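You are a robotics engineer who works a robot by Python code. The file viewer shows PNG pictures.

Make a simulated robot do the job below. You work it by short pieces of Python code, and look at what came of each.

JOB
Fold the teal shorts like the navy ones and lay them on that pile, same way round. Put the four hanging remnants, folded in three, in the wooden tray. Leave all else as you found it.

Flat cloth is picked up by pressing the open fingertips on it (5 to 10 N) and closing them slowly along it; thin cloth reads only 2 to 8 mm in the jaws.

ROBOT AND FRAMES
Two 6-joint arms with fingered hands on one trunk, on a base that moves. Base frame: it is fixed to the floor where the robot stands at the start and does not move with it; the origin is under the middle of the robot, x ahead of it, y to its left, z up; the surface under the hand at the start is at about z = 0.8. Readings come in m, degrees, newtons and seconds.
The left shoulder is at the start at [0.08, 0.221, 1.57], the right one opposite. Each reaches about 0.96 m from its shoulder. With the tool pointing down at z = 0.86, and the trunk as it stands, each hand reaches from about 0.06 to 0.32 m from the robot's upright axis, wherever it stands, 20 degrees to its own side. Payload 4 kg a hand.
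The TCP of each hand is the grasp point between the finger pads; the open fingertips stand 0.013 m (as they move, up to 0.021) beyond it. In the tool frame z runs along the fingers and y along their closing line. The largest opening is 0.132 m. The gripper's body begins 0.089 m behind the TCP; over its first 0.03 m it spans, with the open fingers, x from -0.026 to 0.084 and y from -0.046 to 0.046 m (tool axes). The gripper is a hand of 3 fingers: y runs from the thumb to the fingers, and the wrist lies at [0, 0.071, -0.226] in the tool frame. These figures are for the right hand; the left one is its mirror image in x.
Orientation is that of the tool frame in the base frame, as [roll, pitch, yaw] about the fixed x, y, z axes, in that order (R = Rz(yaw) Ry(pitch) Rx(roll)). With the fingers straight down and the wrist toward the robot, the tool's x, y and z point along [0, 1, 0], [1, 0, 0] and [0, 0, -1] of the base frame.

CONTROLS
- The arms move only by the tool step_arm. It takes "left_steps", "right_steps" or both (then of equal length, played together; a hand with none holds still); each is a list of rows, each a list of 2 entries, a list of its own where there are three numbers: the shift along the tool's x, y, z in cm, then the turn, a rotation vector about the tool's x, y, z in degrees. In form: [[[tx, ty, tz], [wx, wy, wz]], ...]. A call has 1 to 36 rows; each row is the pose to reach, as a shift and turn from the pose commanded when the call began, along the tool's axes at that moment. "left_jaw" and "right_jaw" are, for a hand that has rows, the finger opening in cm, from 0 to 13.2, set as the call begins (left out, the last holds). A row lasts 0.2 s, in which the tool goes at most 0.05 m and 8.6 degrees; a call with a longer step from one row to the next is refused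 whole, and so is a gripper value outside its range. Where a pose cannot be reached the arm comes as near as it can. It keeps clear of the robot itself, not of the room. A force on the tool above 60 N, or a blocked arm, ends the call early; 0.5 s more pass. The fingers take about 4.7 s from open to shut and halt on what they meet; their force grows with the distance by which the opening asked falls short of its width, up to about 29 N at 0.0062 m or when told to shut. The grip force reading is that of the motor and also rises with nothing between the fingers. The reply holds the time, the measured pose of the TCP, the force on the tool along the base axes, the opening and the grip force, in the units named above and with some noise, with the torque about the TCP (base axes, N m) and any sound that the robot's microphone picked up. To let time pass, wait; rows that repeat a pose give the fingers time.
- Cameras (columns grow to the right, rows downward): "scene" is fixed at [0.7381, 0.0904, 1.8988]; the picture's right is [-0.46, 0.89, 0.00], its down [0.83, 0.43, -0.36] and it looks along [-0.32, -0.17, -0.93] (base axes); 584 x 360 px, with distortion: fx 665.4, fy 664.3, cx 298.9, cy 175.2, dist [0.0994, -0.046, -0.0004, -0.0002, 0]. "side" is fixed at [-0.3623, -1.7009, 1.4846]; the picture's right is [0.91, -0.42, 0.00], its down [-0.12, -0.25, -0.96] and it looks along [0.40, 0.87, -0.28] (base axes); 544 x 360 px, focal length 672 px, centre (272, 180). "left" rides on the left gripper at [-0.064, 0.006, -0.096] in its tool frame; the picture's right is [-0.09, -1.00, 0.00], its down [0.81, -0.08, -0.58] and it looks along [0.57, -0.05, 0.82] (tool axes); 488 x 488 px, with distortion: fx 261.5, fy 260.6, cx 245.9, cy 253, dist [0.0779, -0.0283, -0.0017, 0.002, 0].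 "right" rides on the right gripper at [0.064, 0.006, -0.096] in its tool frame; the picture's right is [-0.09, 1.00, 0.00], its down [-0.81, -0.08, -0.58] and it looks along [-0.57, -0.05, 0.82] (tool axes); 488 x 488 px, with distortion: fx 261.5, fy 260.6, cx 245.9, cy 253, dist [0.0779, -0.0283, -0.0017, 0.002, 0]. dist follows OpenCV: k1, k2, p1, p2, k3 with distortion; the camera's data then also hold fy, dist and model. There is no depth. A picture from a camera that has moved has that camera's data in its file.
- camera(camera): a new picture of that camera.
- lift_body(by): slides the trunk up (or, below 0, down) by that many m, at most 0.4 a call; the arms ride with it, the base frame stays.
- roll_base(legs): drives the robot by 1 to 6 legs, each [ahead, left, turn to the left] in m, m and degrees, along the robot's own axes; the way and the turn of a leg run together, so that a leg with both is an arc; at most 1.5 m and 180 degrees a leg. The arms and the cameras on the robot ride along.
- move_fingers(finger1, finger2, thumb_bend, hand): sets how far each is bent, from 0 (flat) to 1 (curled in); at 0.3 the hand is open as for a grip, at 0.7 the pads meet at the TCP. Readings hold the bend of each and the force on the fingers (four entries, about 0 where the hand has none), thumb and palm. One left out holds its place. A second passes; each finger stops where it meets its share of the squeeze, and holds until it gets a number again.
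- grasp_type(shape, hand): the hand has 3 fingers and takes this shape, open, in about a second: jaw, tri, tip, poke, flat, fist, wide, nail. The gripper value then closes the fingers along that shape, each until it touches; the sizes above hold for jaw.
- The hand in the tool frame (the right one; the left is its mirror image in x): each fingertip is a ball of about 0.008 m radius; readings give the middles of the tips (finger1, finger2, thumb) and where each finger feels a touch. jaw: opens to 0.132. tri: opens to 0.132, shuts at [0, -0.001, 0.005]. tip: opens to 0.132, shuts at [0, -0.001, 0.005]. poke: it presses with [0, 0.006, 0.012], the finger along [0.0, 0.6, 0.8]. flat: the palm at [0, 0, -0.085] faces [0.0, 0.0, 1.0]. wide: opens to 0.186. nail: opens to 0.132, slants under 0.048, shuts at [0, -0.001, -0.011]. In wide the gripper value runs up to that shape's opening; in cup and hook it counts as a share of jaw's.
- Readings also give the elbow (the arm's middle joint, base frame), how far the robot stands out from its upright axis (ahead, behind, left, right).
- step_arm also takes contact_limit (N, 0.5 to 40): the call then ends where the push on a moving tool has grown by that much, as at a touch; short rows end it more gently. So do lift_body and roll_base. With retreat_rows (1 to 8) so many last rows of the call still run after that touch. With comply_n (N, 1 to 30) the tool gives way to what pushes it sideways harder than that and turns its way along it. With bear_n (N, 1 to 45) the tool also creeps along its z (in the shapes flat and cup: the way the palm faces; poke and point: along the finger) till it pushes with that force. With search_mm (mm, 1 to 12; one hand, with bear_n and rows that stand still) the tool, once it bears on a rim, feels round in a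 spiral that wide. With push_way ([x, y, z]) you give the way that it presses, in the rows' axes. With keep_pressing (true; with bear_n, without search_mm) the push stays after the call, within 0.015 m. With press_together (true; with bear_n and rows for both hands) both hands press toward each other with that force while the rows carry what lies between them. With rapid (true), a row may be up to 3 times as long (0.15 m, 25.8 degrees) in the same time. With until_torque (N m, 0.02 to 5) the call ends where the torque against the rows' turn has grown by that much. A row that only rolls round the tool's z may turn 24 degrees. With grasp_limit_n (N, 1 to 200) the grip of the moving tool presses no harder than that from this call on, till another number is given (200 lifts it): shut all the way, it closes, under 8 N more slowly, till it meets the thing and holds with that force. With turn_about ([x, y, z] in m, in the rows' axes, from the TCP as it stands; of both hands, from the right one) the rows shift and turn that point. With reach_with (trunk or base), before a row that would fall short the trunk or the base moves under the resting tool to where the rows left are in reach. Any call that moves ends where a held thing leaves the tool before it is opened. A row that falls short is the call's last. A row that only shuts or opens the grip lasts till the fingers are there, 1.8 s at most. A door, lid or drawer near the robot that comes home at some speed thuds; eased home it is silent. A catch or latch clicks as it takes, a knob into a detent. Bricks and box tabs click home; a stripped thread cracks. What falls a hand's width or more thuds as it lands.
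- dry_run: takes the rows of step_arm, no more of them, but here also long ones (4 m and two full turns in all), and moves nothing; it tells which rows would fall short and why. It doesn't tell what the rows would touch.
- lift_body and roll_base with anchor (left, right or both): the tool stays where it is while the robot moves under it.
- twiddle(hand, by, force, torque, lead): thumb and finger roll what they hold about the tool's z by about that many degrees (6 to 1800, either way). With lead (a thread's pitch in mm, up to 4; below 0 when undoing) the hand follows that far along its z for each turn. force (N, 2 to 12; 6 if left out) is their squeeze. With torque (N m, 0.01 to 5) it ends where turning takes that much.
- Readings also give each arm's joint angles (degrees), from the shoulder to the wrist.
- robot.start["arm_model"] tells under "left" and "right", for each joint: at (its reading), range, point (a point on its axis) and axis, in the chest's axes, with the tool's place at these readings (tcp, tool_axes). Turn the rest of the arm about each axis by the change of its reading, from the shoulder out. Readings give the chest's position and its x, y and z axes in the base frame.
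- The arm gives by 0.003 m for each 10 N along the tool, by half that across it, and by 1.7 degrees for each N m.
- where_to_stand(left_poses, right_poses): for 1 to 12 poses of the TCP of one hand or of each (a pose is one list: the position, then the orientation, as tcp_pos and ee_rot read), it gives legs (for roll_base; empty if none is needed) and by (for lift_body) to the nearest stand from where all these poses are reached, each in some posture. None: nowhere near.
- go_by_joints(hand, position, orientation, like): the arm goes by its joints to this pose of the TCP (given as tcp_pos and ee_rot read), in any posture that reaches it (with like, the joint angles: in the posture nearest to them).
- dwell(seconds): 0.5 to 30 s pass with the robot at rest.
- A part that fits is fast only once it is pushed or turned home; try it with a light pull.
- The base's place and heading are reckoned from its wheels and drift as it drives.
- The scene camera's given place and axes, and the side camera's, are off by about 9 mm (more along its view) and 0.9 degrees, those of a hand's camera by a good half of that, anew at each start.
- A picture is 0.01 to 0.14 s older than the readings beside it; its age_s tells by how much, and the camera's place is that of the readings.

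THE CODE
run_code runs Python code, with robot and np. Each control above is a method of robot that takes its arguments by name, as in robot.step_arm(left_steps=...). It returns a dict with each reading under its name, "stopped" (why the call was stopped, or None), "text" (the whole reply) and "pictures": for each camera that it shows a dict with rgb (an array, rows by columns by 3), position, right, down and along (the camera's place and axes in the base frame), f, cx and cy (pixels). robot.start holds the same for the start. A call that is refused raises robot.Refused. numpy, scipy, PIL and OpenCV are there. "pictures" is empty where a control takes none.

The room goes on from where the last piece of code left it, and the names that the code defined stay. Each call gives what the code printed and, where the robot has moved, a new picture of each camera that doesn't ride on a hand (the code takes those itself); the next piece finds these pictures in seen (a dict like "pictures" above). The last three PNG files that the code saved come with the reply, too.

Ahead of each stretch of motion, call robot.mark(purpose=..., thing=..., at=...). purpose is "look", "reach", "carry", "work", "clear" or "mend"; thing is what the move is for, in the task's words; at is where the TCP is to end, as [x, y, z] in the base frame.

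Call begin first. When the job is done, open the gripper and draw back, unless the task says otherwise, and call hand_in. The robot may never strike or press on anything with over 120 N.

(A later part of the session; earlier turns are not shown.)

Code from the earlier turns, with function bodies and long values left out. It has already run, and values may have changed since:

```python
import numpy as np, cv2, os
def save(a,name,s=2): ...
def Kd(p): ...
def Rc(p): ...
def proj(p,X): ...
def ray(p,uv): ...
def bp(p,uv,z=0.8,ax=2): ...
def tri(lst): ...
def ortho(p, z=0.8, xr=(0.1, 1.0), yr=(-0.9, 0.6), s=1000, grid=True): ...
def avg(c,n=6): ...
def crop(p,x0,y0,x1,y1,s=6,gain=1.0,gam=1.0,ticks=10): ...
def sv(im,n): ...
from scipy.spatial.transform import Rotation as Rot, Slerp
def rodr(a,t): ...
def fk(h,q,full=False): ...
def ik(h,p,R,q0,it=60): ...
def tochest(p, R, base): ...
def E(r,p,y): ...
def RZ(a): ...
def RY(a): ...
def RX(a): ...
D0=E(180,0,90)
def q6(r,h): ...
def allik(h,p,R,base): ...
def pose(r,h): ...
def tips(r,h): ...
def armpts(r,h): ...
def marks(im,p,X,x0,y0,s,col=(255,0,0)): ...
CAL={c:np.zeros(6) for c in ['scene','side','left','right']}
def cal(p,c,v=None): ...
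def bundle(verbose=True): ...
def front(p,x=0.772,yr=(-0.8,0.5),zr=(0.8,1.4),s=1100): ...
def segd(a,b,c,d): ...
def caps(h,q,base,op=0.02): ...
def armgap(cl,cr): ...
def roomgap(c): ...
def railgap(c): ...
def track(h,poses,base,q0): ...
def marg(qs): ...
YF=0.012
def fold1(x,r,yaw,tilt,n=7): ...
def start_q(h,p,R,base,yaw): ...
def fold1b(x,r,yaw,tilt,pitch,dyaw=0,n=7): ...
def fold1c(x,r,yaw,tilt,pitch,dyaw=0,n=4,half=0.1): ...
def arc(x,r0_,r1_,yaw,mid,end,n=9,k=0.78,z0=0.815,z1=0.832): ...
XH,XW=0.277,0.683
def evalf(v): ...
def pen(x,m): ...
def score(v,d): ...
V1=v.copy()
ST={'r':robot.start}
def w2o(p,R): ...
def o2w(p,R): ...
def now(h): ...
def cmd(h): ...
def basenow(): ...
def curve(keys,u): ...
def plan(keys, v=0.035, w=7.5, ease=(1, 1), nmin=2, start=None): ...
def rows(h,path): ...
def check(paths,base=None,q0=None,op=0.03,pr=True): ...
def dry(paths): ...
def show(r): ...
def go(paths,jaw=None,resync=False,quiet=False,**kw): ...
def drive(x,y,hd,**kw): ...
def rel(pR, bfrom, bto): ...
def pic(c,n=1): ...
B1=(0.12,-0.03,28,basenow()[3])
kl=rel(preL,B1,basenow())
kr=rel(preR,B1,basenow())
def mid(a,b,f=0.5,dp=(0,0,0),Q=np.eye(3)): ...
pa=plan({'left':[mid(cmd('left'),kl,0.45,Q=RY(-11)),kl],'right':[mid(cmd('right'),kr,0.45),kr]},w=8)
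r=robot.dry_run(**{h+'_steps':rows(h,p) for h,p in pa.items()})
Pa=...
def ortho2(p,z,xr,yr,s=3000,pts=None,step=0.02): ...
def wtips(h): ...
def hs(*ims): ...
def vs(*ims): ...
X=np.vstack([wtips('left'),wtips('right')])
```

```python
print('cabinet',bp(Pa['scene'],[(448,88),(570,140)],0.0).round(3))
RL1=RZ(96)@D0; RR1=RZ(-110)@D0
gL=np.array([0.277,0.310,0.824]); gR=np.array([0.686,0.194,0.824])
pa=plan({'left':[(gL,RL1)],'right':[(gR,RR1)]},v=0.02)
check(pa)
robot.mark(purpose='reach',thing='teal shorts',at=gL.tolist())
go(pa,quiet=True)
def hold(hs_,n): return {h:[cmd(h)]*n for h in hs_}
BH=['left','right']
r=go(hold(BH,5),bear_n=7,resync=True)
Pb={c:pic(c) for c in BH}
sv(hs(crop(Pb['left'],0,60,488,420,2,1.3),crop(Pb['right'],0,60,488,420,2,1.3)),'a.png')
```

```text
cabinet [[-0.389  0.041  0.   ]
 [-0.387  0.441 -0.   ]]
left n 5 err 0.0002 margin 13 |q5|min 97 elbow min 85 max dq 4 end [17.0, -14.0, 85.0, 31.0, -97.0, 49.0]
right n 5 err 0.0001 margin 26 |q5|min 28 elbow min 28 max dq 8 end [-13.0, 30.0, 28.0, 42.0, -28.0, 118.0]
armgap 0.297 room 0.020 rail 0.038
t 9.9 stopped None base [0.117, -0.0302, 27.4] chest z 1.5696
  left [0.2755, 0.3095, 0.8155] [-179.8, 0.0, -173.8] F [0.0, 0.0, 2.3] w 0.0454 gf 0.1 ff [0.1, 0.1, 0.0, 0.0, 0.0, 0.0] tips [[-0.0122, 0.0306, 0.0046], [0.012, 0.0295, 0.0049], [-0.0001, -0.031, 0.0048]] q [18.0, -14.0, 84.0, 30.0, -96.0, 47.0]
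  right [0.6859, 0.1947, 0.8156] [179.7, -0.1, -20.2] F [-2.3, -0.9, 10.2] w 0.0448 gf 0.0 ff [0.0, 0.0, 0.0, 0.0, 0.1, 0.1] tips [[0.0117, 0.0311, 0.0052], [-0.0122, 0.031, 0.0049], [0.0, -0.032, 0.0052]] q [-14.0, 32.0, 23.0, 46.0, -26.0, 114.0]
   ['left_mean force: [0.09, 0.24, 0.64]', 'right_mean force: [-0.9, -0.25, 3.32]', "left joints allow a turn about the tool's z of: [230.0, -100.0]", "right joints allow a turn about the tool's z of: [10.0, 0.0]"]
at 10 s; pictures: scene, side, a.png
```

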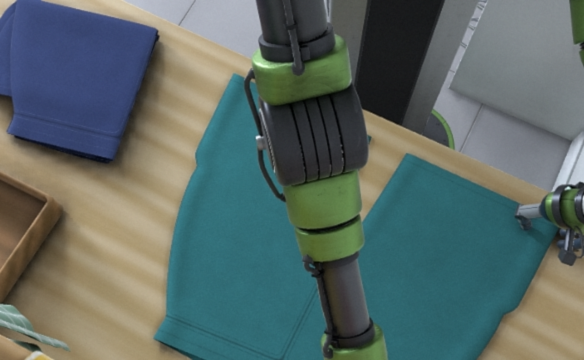

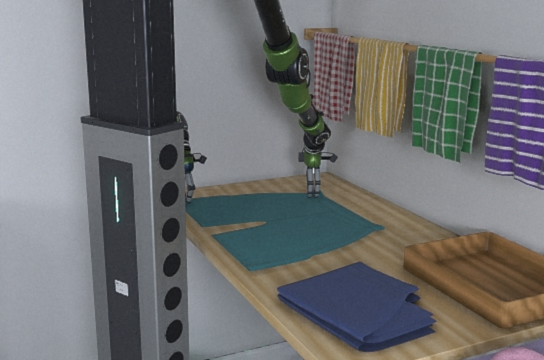

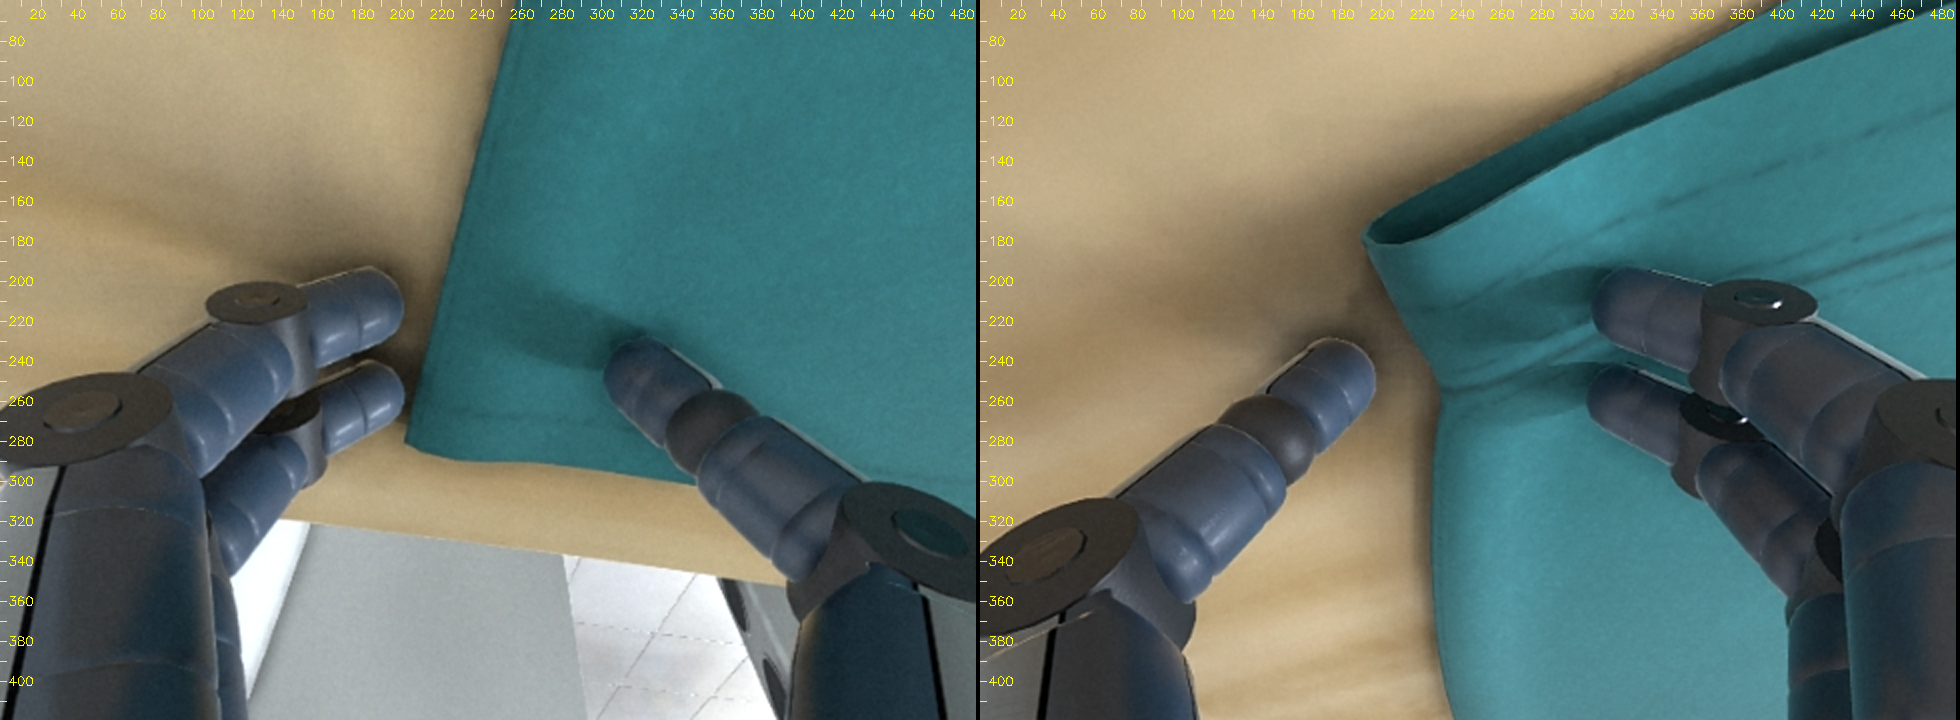

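```python
robot.mark(purpose='reach',thing='teal shorts',at=[0.277,0.29,0.815])
r=go(hold(BH,3),bear_n=7,resync=True)
def slide(h,d,n=8,extra=3):
    p,R=cmd(h); return [(p+np.array(d)*min(1,(i+1)/n),R) for i in range(n+extra)]
dl=-0.021*cmd('left')[1][:,1]; dr=0.021*cmd('right')[1][:,1]
r=go({'left':slide('left',dl),'right':slide('right',dr)},jaw=0,bear_n=7,resync=True)
Pb={c:pic(c) for c in BH}
sv(hs(crop(Pb['left'],0,60,488,420,2,1.3),crop(Pb['right'],0,60,488,420,2,1.3)),'a.png')
```

```text
t 11.0 stopped None base [0.117, -0.0302, 27.4] chest z 1.5694
  left [0.2755, 0.3095, 0.8158] [-179.7, 0.1, -174.0] F [-0.3, -0.2, 5.7] w 0.0441 gf 0.0 ff [0.0, 0.1, 0.1, 0.0, 0.0, 0.0] tips [[-0.0122, 0.0306, 0.0046], [0.012, 0.0295, 0.0049], [-0.0001, -0.031, 0.0048]] q [18.0, -14.0, 84.0, 30.0, -96.0, 47.0]
  right [0.6856, 0.194, 0.8159] [179.8, -0.1, -20.2] F [-1.7, -0.2, 6.9] w 0.0441 gf 0.0 ff [0.0, 0.1, 0.0, 0.0, 0.0, 0.0] tips [[0.0119, 0.0301, 0.0046], [-0.0122, 0.0297, 0.0047], [0.0, -0.032, 0.0052]] q [-14.0, 31.0, 25.0, 44.0, -26.0, 115.0]
   ['left_mean force: [-1.15, 0.01, 6.22]', 'right_mean force: [-1.15, -0.24, 7.19]', "left joints allow a turn about the tool's z of: [230.0, -100.0]", "right joints allow a turn about the tool's z of: [10.0, -10.0]"]
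t 13.8 stopped None base [0.117, -0.0303, 27.4] chest z 1.5694
  left [0.2791, 0.289, 0.8145] [179.9, 0.2, -173.9] F [1.6, 0.5, 4.4] w 0.0077 gf 28.4 ff [0.0, 0.0, 0.0, 0.1, 0.0, 0.0] tips [[-0.0123, -0.0003, 0.0039], [0.0115, 0.0013, 0.0045], [0.0, -0.0148, 0.0011]] q [14.0, -16.0, 85.0, 32.0, -94.0, 50.0]
  right [0.6782, 0.1736, 0.8159] [180.0, 0.0, -20.1] F [-1.2, -0.5, 4.6] w 0.0 gf 28.7 ff [0.1, 0.1, 0.0, 0.1, 0.2, 0.0] tips [[0.0121, 0.0081, 0.004], [-0.0121, 0.0091, 0.005], [-0.0004, -0.0067, 0.0045]] q [-12.0, 24.0, 37.0, 39.0, -31.0, 121.0]
   ['left_mean force: [0.87, 1.11, 5.18]', 'right_mean force: [-1.56, -0.44, 7.76]', "left joints allow a turn about the tool's z of: [240.0, -90.0]", "right joints allow a turn about the tool's z of: [10.0, -20.0]"]
at 14 s; pictures: scene, side, a.png
```

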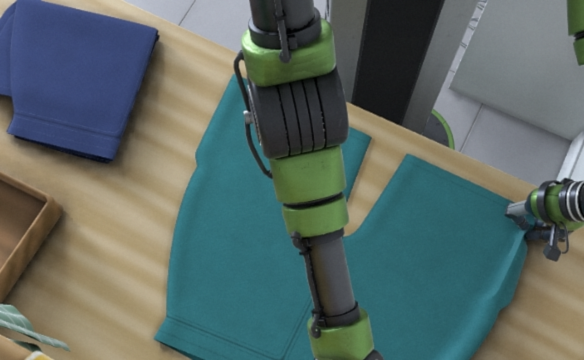

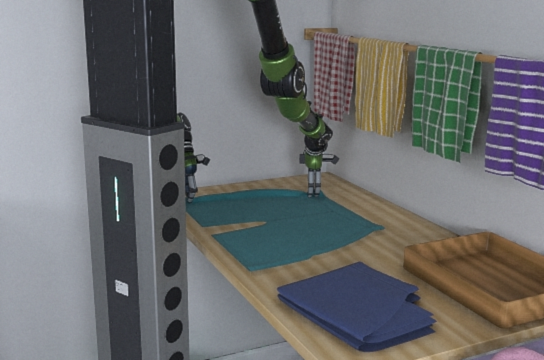

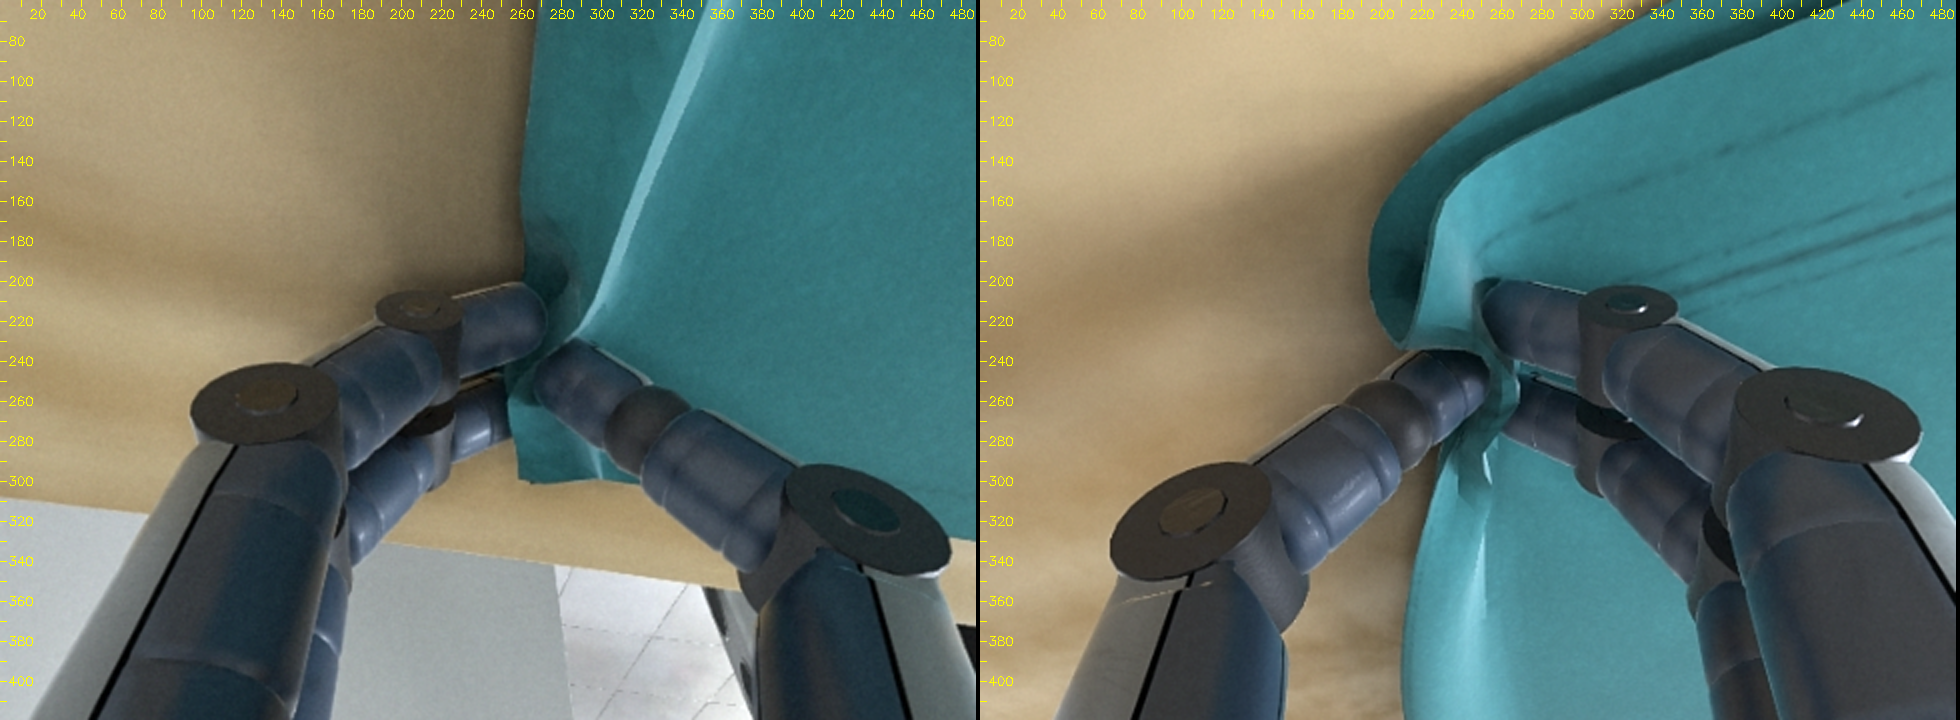

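```python
pL,RL=cmd('left');pR,RR=cmd('right')
def arck(p0,R0,r1,x1,mid_,end,As,k=0.8,z1=0.83):
    out=[]; r0_=p0[1]-YF
    for a in As:
        th=np.pi*a; r=r0_+(r1-r0_)*a; w=np.array(end)*a+np.array(mid_)*4*a*(1-a)
        out.append((np.array([p0[0]+(x1-p0[0])*a,YF+r*np.cos(th),p0[2]+(z1-p0[2])*a+k*r*np.sin(th)]),RY(-w[1])@RX(w[0])@RZ(w[2])@R0))
    return out
fL=lambda As:arck(pL,RL,0.262,pL[0],V1[6:9],[12,-2,-2],As)
fR=lambda As:arck(pR,RR,0.153,pR[0],V1[12:15],[35,2,0],As)
As=np.linspace(0,1,13)[1:]
full=plan({'left':fL(As),'right':fR(As)},v=0.03); check(full); dry(full)
As=[0.08,0.16,0.25,0.33]
pa=plan({'left':fL(As),'right':fR(As)},v=0.028)
robot.mark(purpose='work',thing='teal shorts',at=fL([1])[0][0].tolist())
go(pa)
Pb={c:pic(c) for c in BH}
sv(hs(crop(Pb['left'],0,0,488,488,2,1.3),crop(Pb['right'],0,0,488,488,2,1.3)),'a.png')
```

```text
left n 28 err 0.0001 margin 13 |q5|min 42 elbow min 45 max dq 11 end [-93.0, 22.0, 45.0, 16.0, -42.0, 151.0]
right n 28 err 0.0001 margin 19 |q5|min 32 elbow min 34 max dq 7 end [48.0, 16.0, 34.0, 73.0, -85.0, 60.0]
armgap 0.045 room 0.041 rail 0.032
every row is in reach
left fingertips at the last pose, as now bent (base frame): [[0.289, -0.248, 0.825], [0.265, -0.249, 0.825], [0.278, -0.265, 0.825]]
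right fingertips at the last pose, as now bent (base frame): [[0.687, -0.148, 0.818], [0.664, -0.141, 0.821], [0.68, -0.134, 0.828]]
t 16.9 stopped None base [0.117, -0.0302, 27.4] chest z 1.5694
  left [0.2784, 0.1505, 1.0055] [179.2, 9.2, -176.7] F [1.1, 0.9, -0.3] w 0.007 gf 29.6 ff [0.0, 0.0, 0.1, 0.0, 0.0, 0.1] tips [[-0.0123, -0.0003, 0.0039], [0.0118, -0.001, 0.0027], [0.0, -0.0148, 0.0011]] q [-22.0, -37.0, 130.0, 40.0, -86.0, 85.0]
  right [0.678, 0.092, 0.9286] [-143.2, 10.9, -12.4] F [-1.5, 0.6, 0.9] w 0.0 gf 28.8 ff [0.1, 0.0, 0.0, 0.0, 0.0, 0.0] tips [[0.0121, 0.0081, 0.004], [-0.0121, 0.0091, 0.005], [-0.0004, -0.0067, 0.0045]] q [14.0, 4.0, 70.0, 83.0, -64.0, 89.0]
   ["left joints allow a turn about the tool's z of: [40.0, -50.0]", "right joints allow a turn about the tool's z of: [50.0, -290.0]"]
at 17 s; pictures: scene, side, a.png
```

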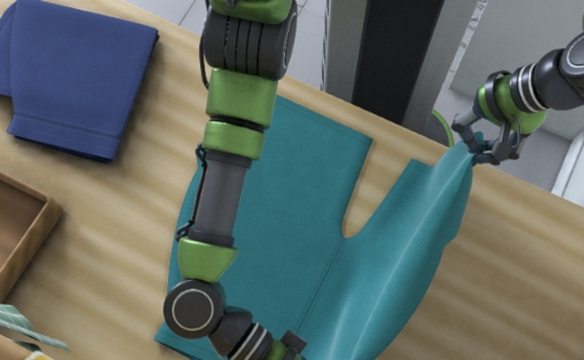

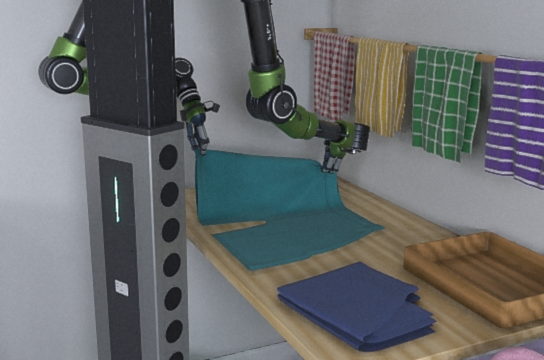

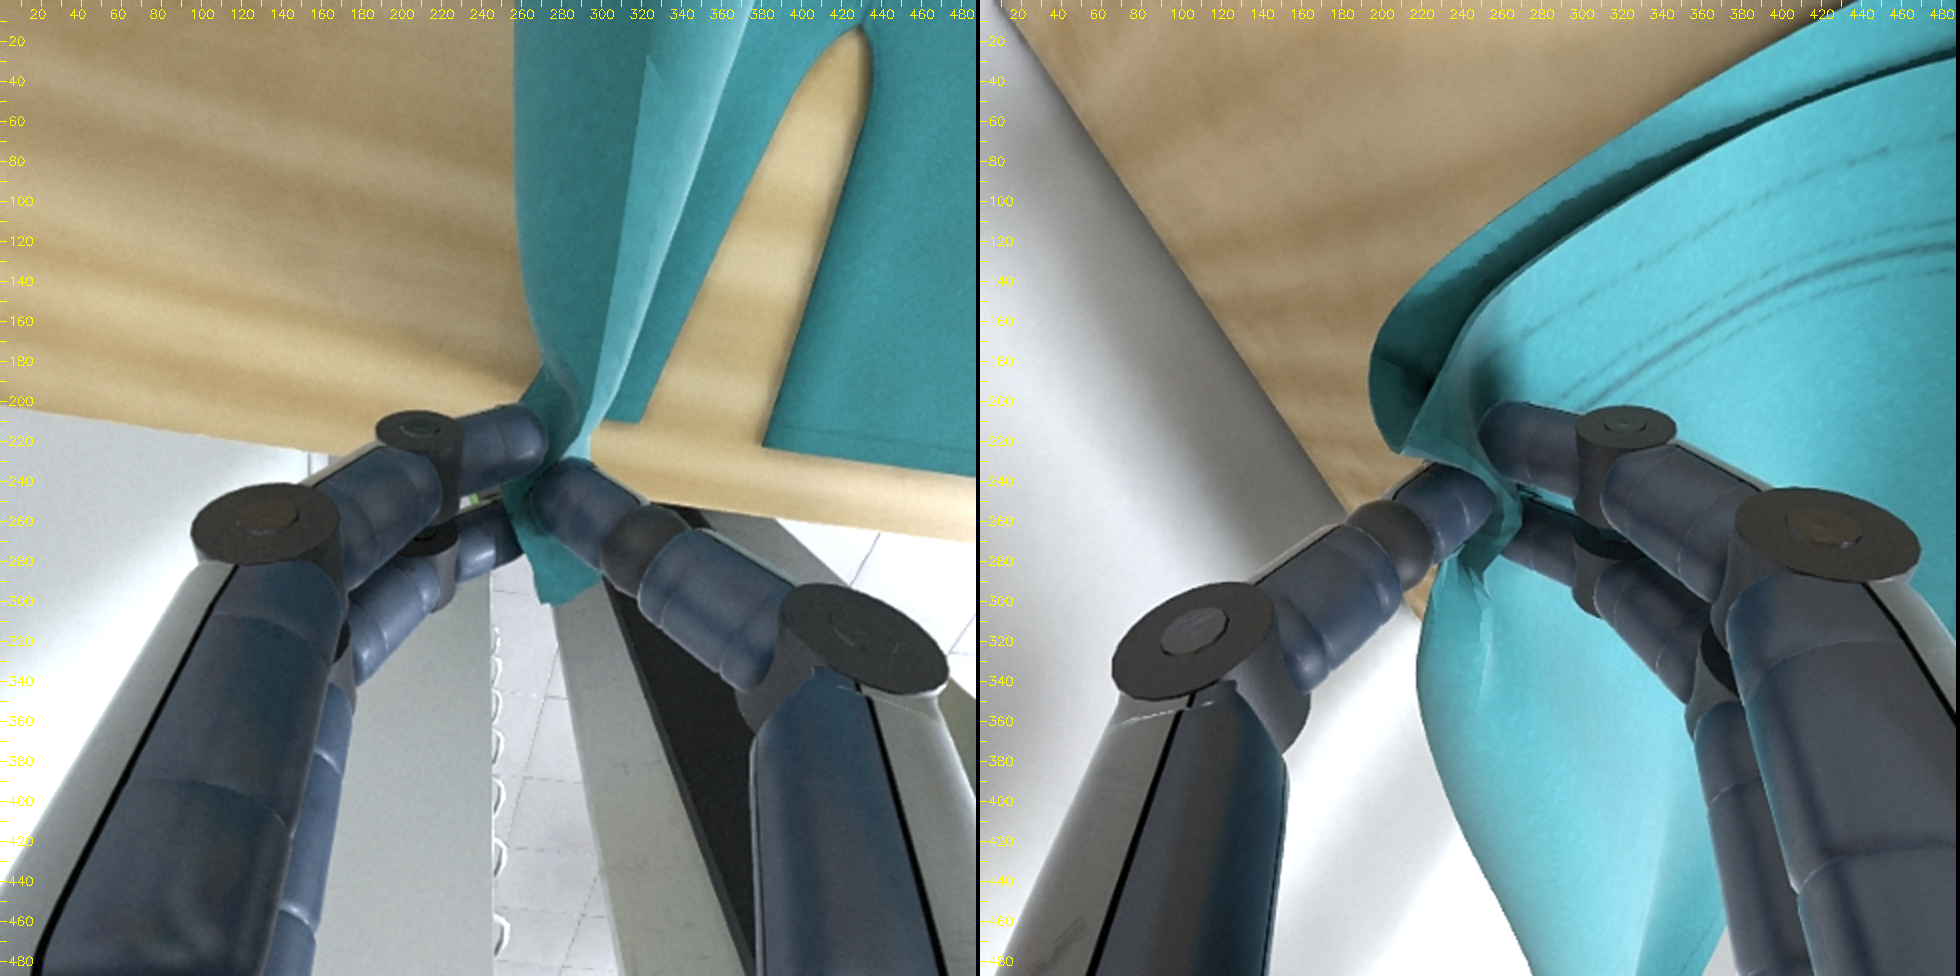

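```python
As=[0.42,0.5,0.58,0.67,0.75,0.83,0.9,0.96]
pa=plan({'left':fL(As),'right':fR(As)},v=0.03)
go(pa)
Pb={c:pic(c) for c in CAL}
sv(hs(crop(Pb['left'],0,0,488,488,2,1.3),crop(Pb['right'],0,0,488,488,2,1.3)),'a.png')
sv(ortho2(Pb['scene'],0.81,(0.18,0.78),(-0.4,0.2),1600,step=0.05),'b.png')
sv(crop(Pb['side'],170,130,420,300,6,1.4),'c.png')
```

```text
t 21.8 stopped None base [0.117, -0.0302, 27.4] chest z 1.5694
  left [0.2778, -0.2492, 0.8545] [168.9, 0.7, -176.4] F [2.3, 0.1, 0.4] w 0.0069 gf 28.8 ff [0.1, 0.0, 0.0, 0.1, 0.0, 0.0] tips [[-0.0123, -0.0003, 0.0039], [0.0118, -0.001, 0.0027], [0.0, -0.0148, 0.0011]] q [-94.0, 17.0, 57.0, 12.0, -47.0, 154.0]
  right [0.6786, -0.1419, 0.8425] [-142.6, 10.2, -14.9] F [-2.9, -1.2, 2.2] w 0.0 gf 29.5 ff [0.0, 0.0, 0.0, 0.0, 0.0, 0.1] tips [[0.0121, 0.0081, 0.004], [-0.0121, 0.0091, 0.005], [0.0001, -0.0056, 0.0042]] q [49.0, 16.0, 36.0, 74.0, -89.0, 61.0]
   ["left joints allow a turn about the tool's z of: [70.0, -10.0]", "right joints allow a turn about the tool's z of: [90.0, -20.0]"]
at 22 s; pictures: scene, side, a.png, b.png, c.png
```

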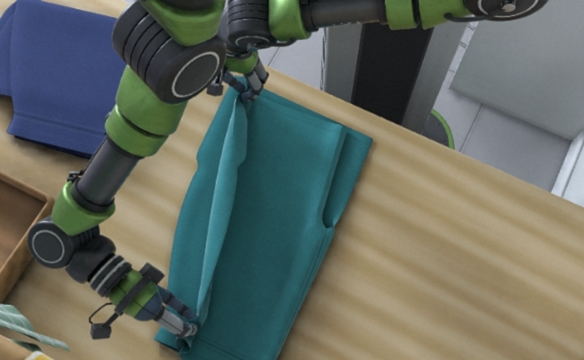

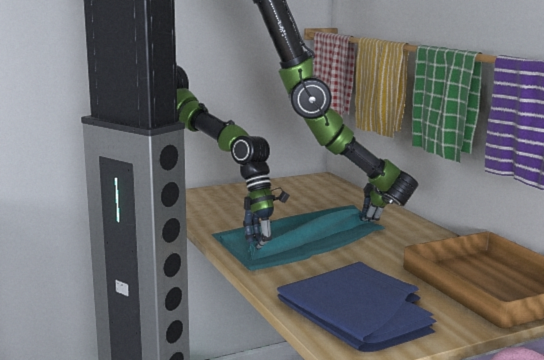

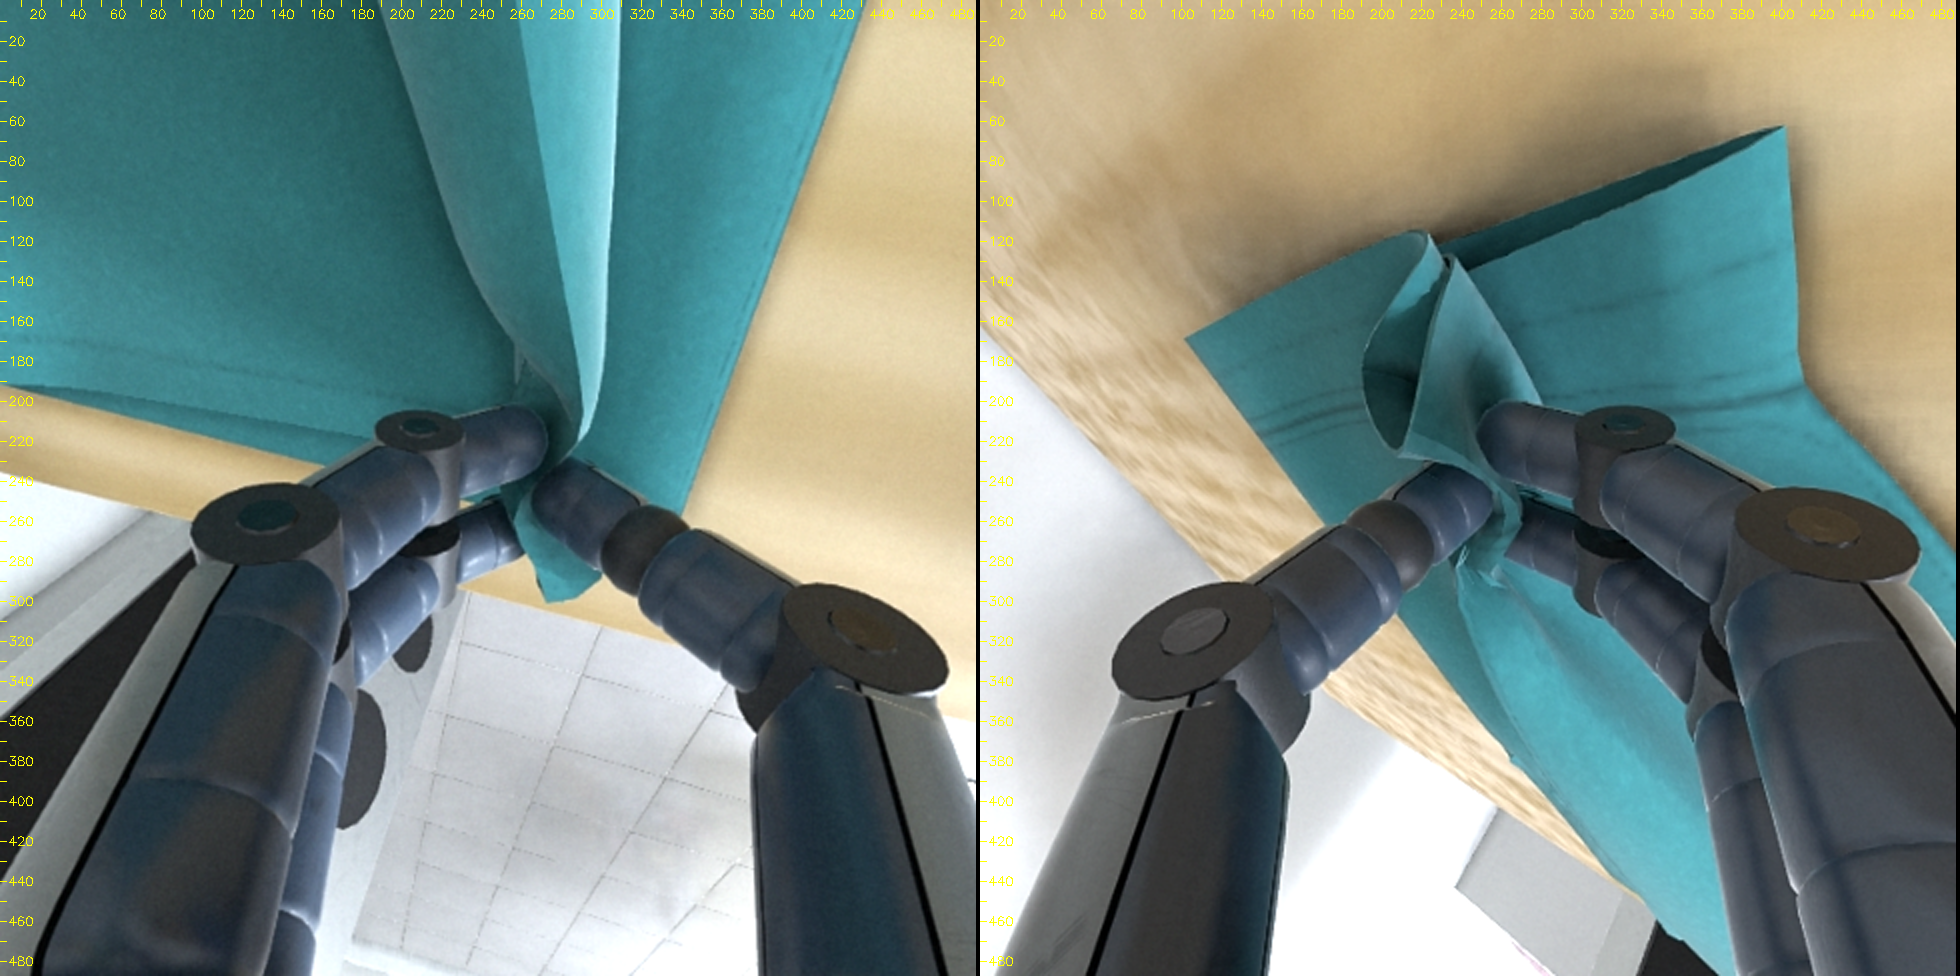

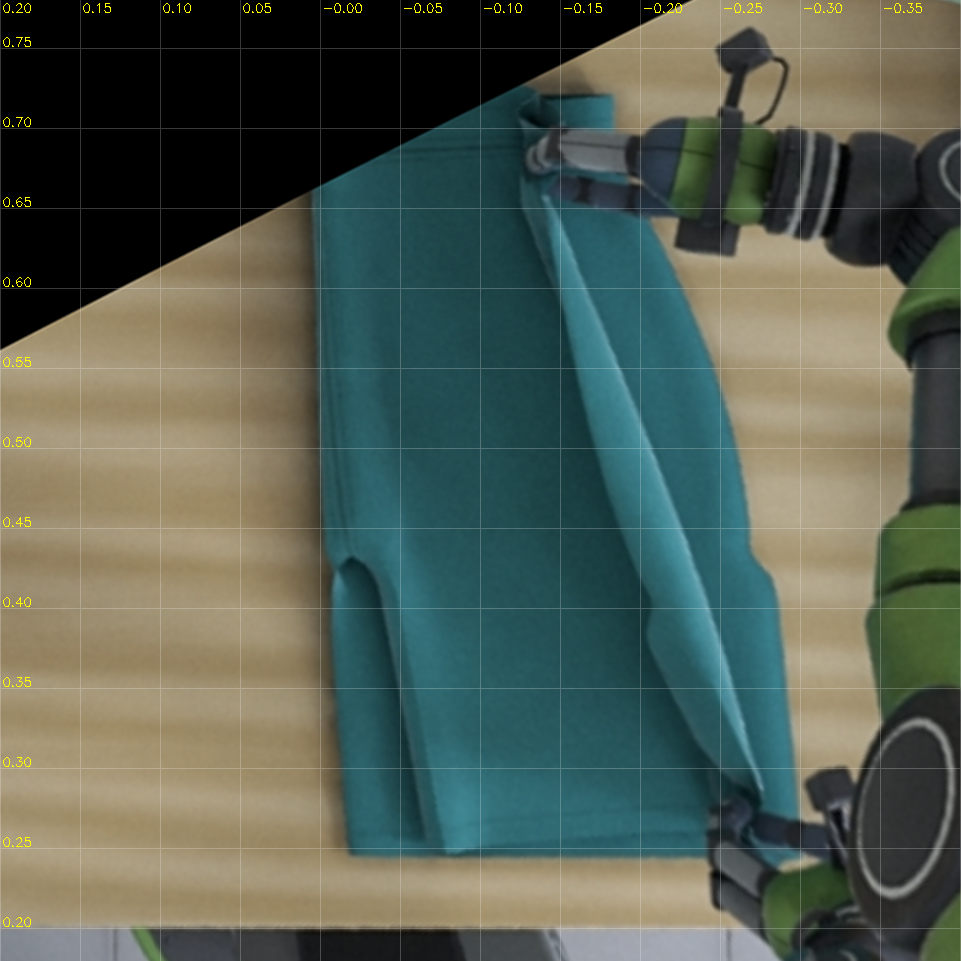

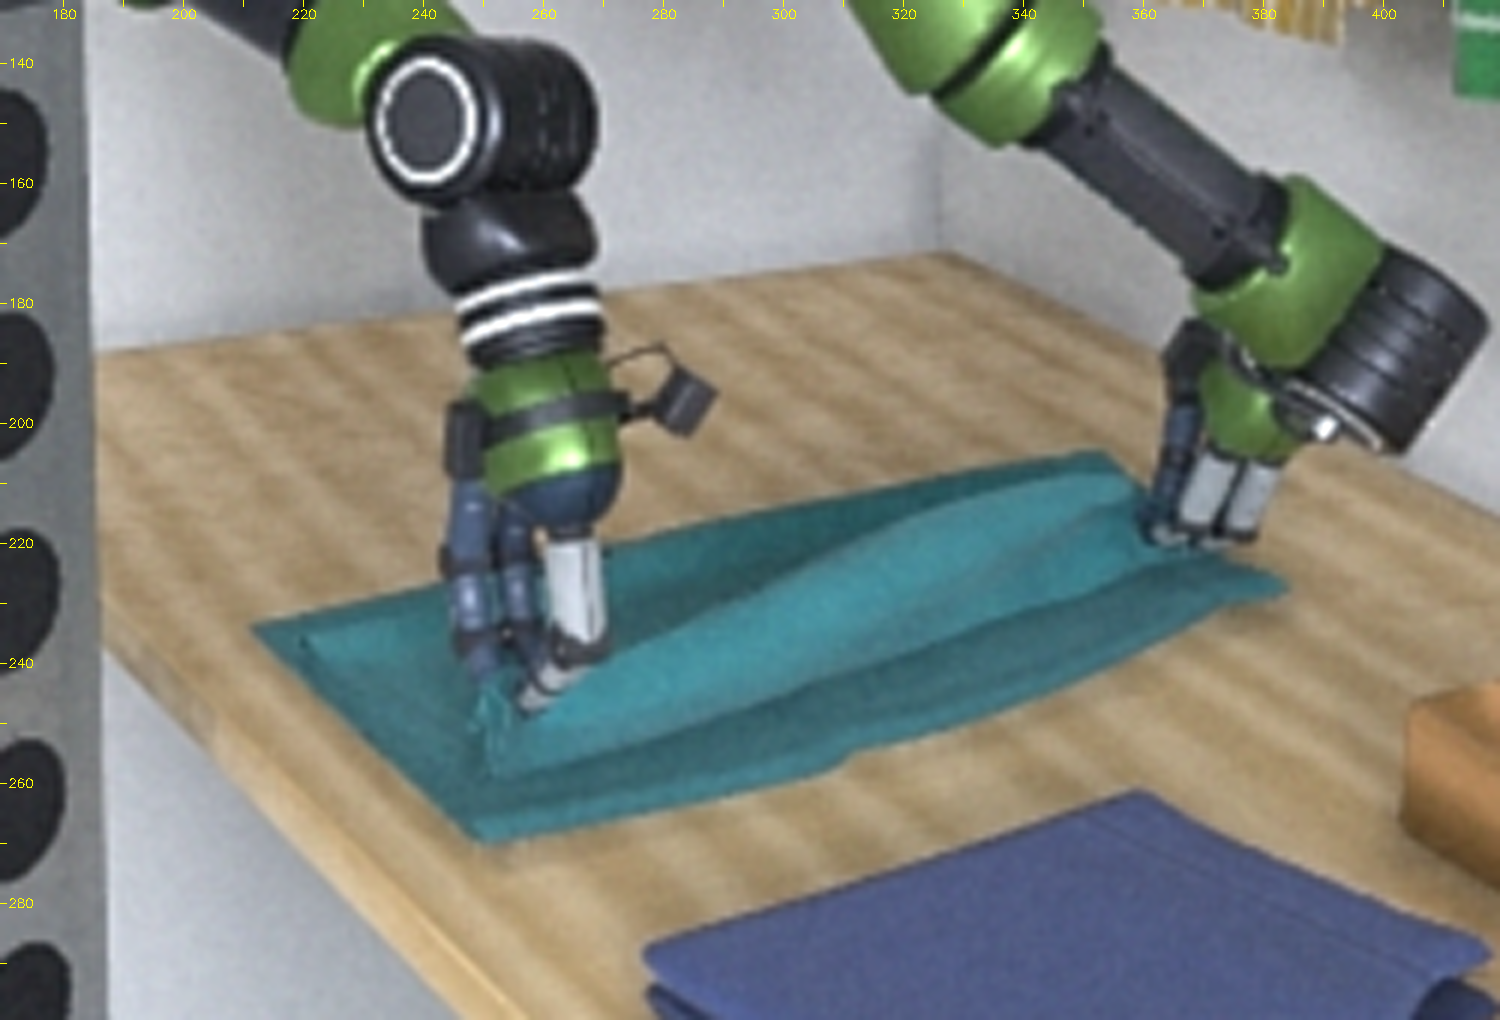

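```python
def oriL(a): return fL([a])[0][1]
def oriR(a): return fR([a])[0][1]
xl,xr_=pL[0],pR[0]
up={'left':[(np.array([xl,-0.15,0.955]),oriL(0.75)),(np.array([xl,-0.012,1.04]),oriL(0.55))],
    'right':[(np.array([xr_,-0.085,0.892]),oriR(0.75)),(np.array([xr_,-0.012,0.937]),oriR(0.55))]}
pa=plan(up,v=0.035); check(pa)
robot.mark(purpose='mend',thing='teal shorts',at=[xl,-0.012,1.04])
go(pa)
Pb={c:pic(c) for c in CAL}
sv(hs(crop(Pb['left'],0,0,488,488,2,1.3),crop(Pb['right'],0,0,488,488,2,1.3)),'a.png')
sv(ortho2(Pb['scene'],0.81,(0.18,0.78),(-0.4,0.2),1600,step=0.05),'b.png')
sv(crop(Pb['side'],170,110,420,280,6,1.4),'c.png')
```

```text
left n 11 err 0.0000 margin 13 |q5|min 49 elbow min 62 max dq 11 end [-74.0, -25.0, 130.0, 17.0, -71.0, 135.0]
right n 11 err 0.0001 margin 21 |q5|min 86 elbow min 34 max dq 6 end [33.0, 5.0, 62.0, 89.0, -86.0, 80.0]
armgap 0.079 room 0.091 rail 0.040
t 24.9 stopped None base [0.117, -0.0302, 27.4] chest z 1.5694
  left [0.2785, -0.0127, 1.0385] [176.5, 10.2, -177.6] F [1.6, 0.4, -0.5] w 0.0069 gf 28.7 ff [0.1, 0.1, 0.0, 0.0, 0.0, 0.0] tips [[-0.0123, -0.0003, 0.0039], [0.0118, -0.001, 0.0027], [0.0, -0.0148, 0.0011]] q [-75.0, -25.0, 130.0, 17.0, -71.0, 136.0]
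  right [0.678, -0.0128, 0.9353] [-132.4, 12.7, -9.8] F [-1.3, 0.2, 1.8] w 0.0 gf 28.8 ff [0.0, 0.1, 0.0, 0.0, 0.0, 0.0] tips [[0.0121, 0.0081, 0.004], [-0.0125, 0.0075, 0.0043], [0.0001, -0.0056, 0.0042]] q [33.0, 5.0, 63.0, 89.0, -86.0, 80.0]
   ["left joints allow a turn about the tool's z of: [60.0, -20.0]", "right joints allow a turn about the tool's z of: [70.0, -60.0]"]
at 25 s; pictures: scene, side, a.png, b.png, c.png
```

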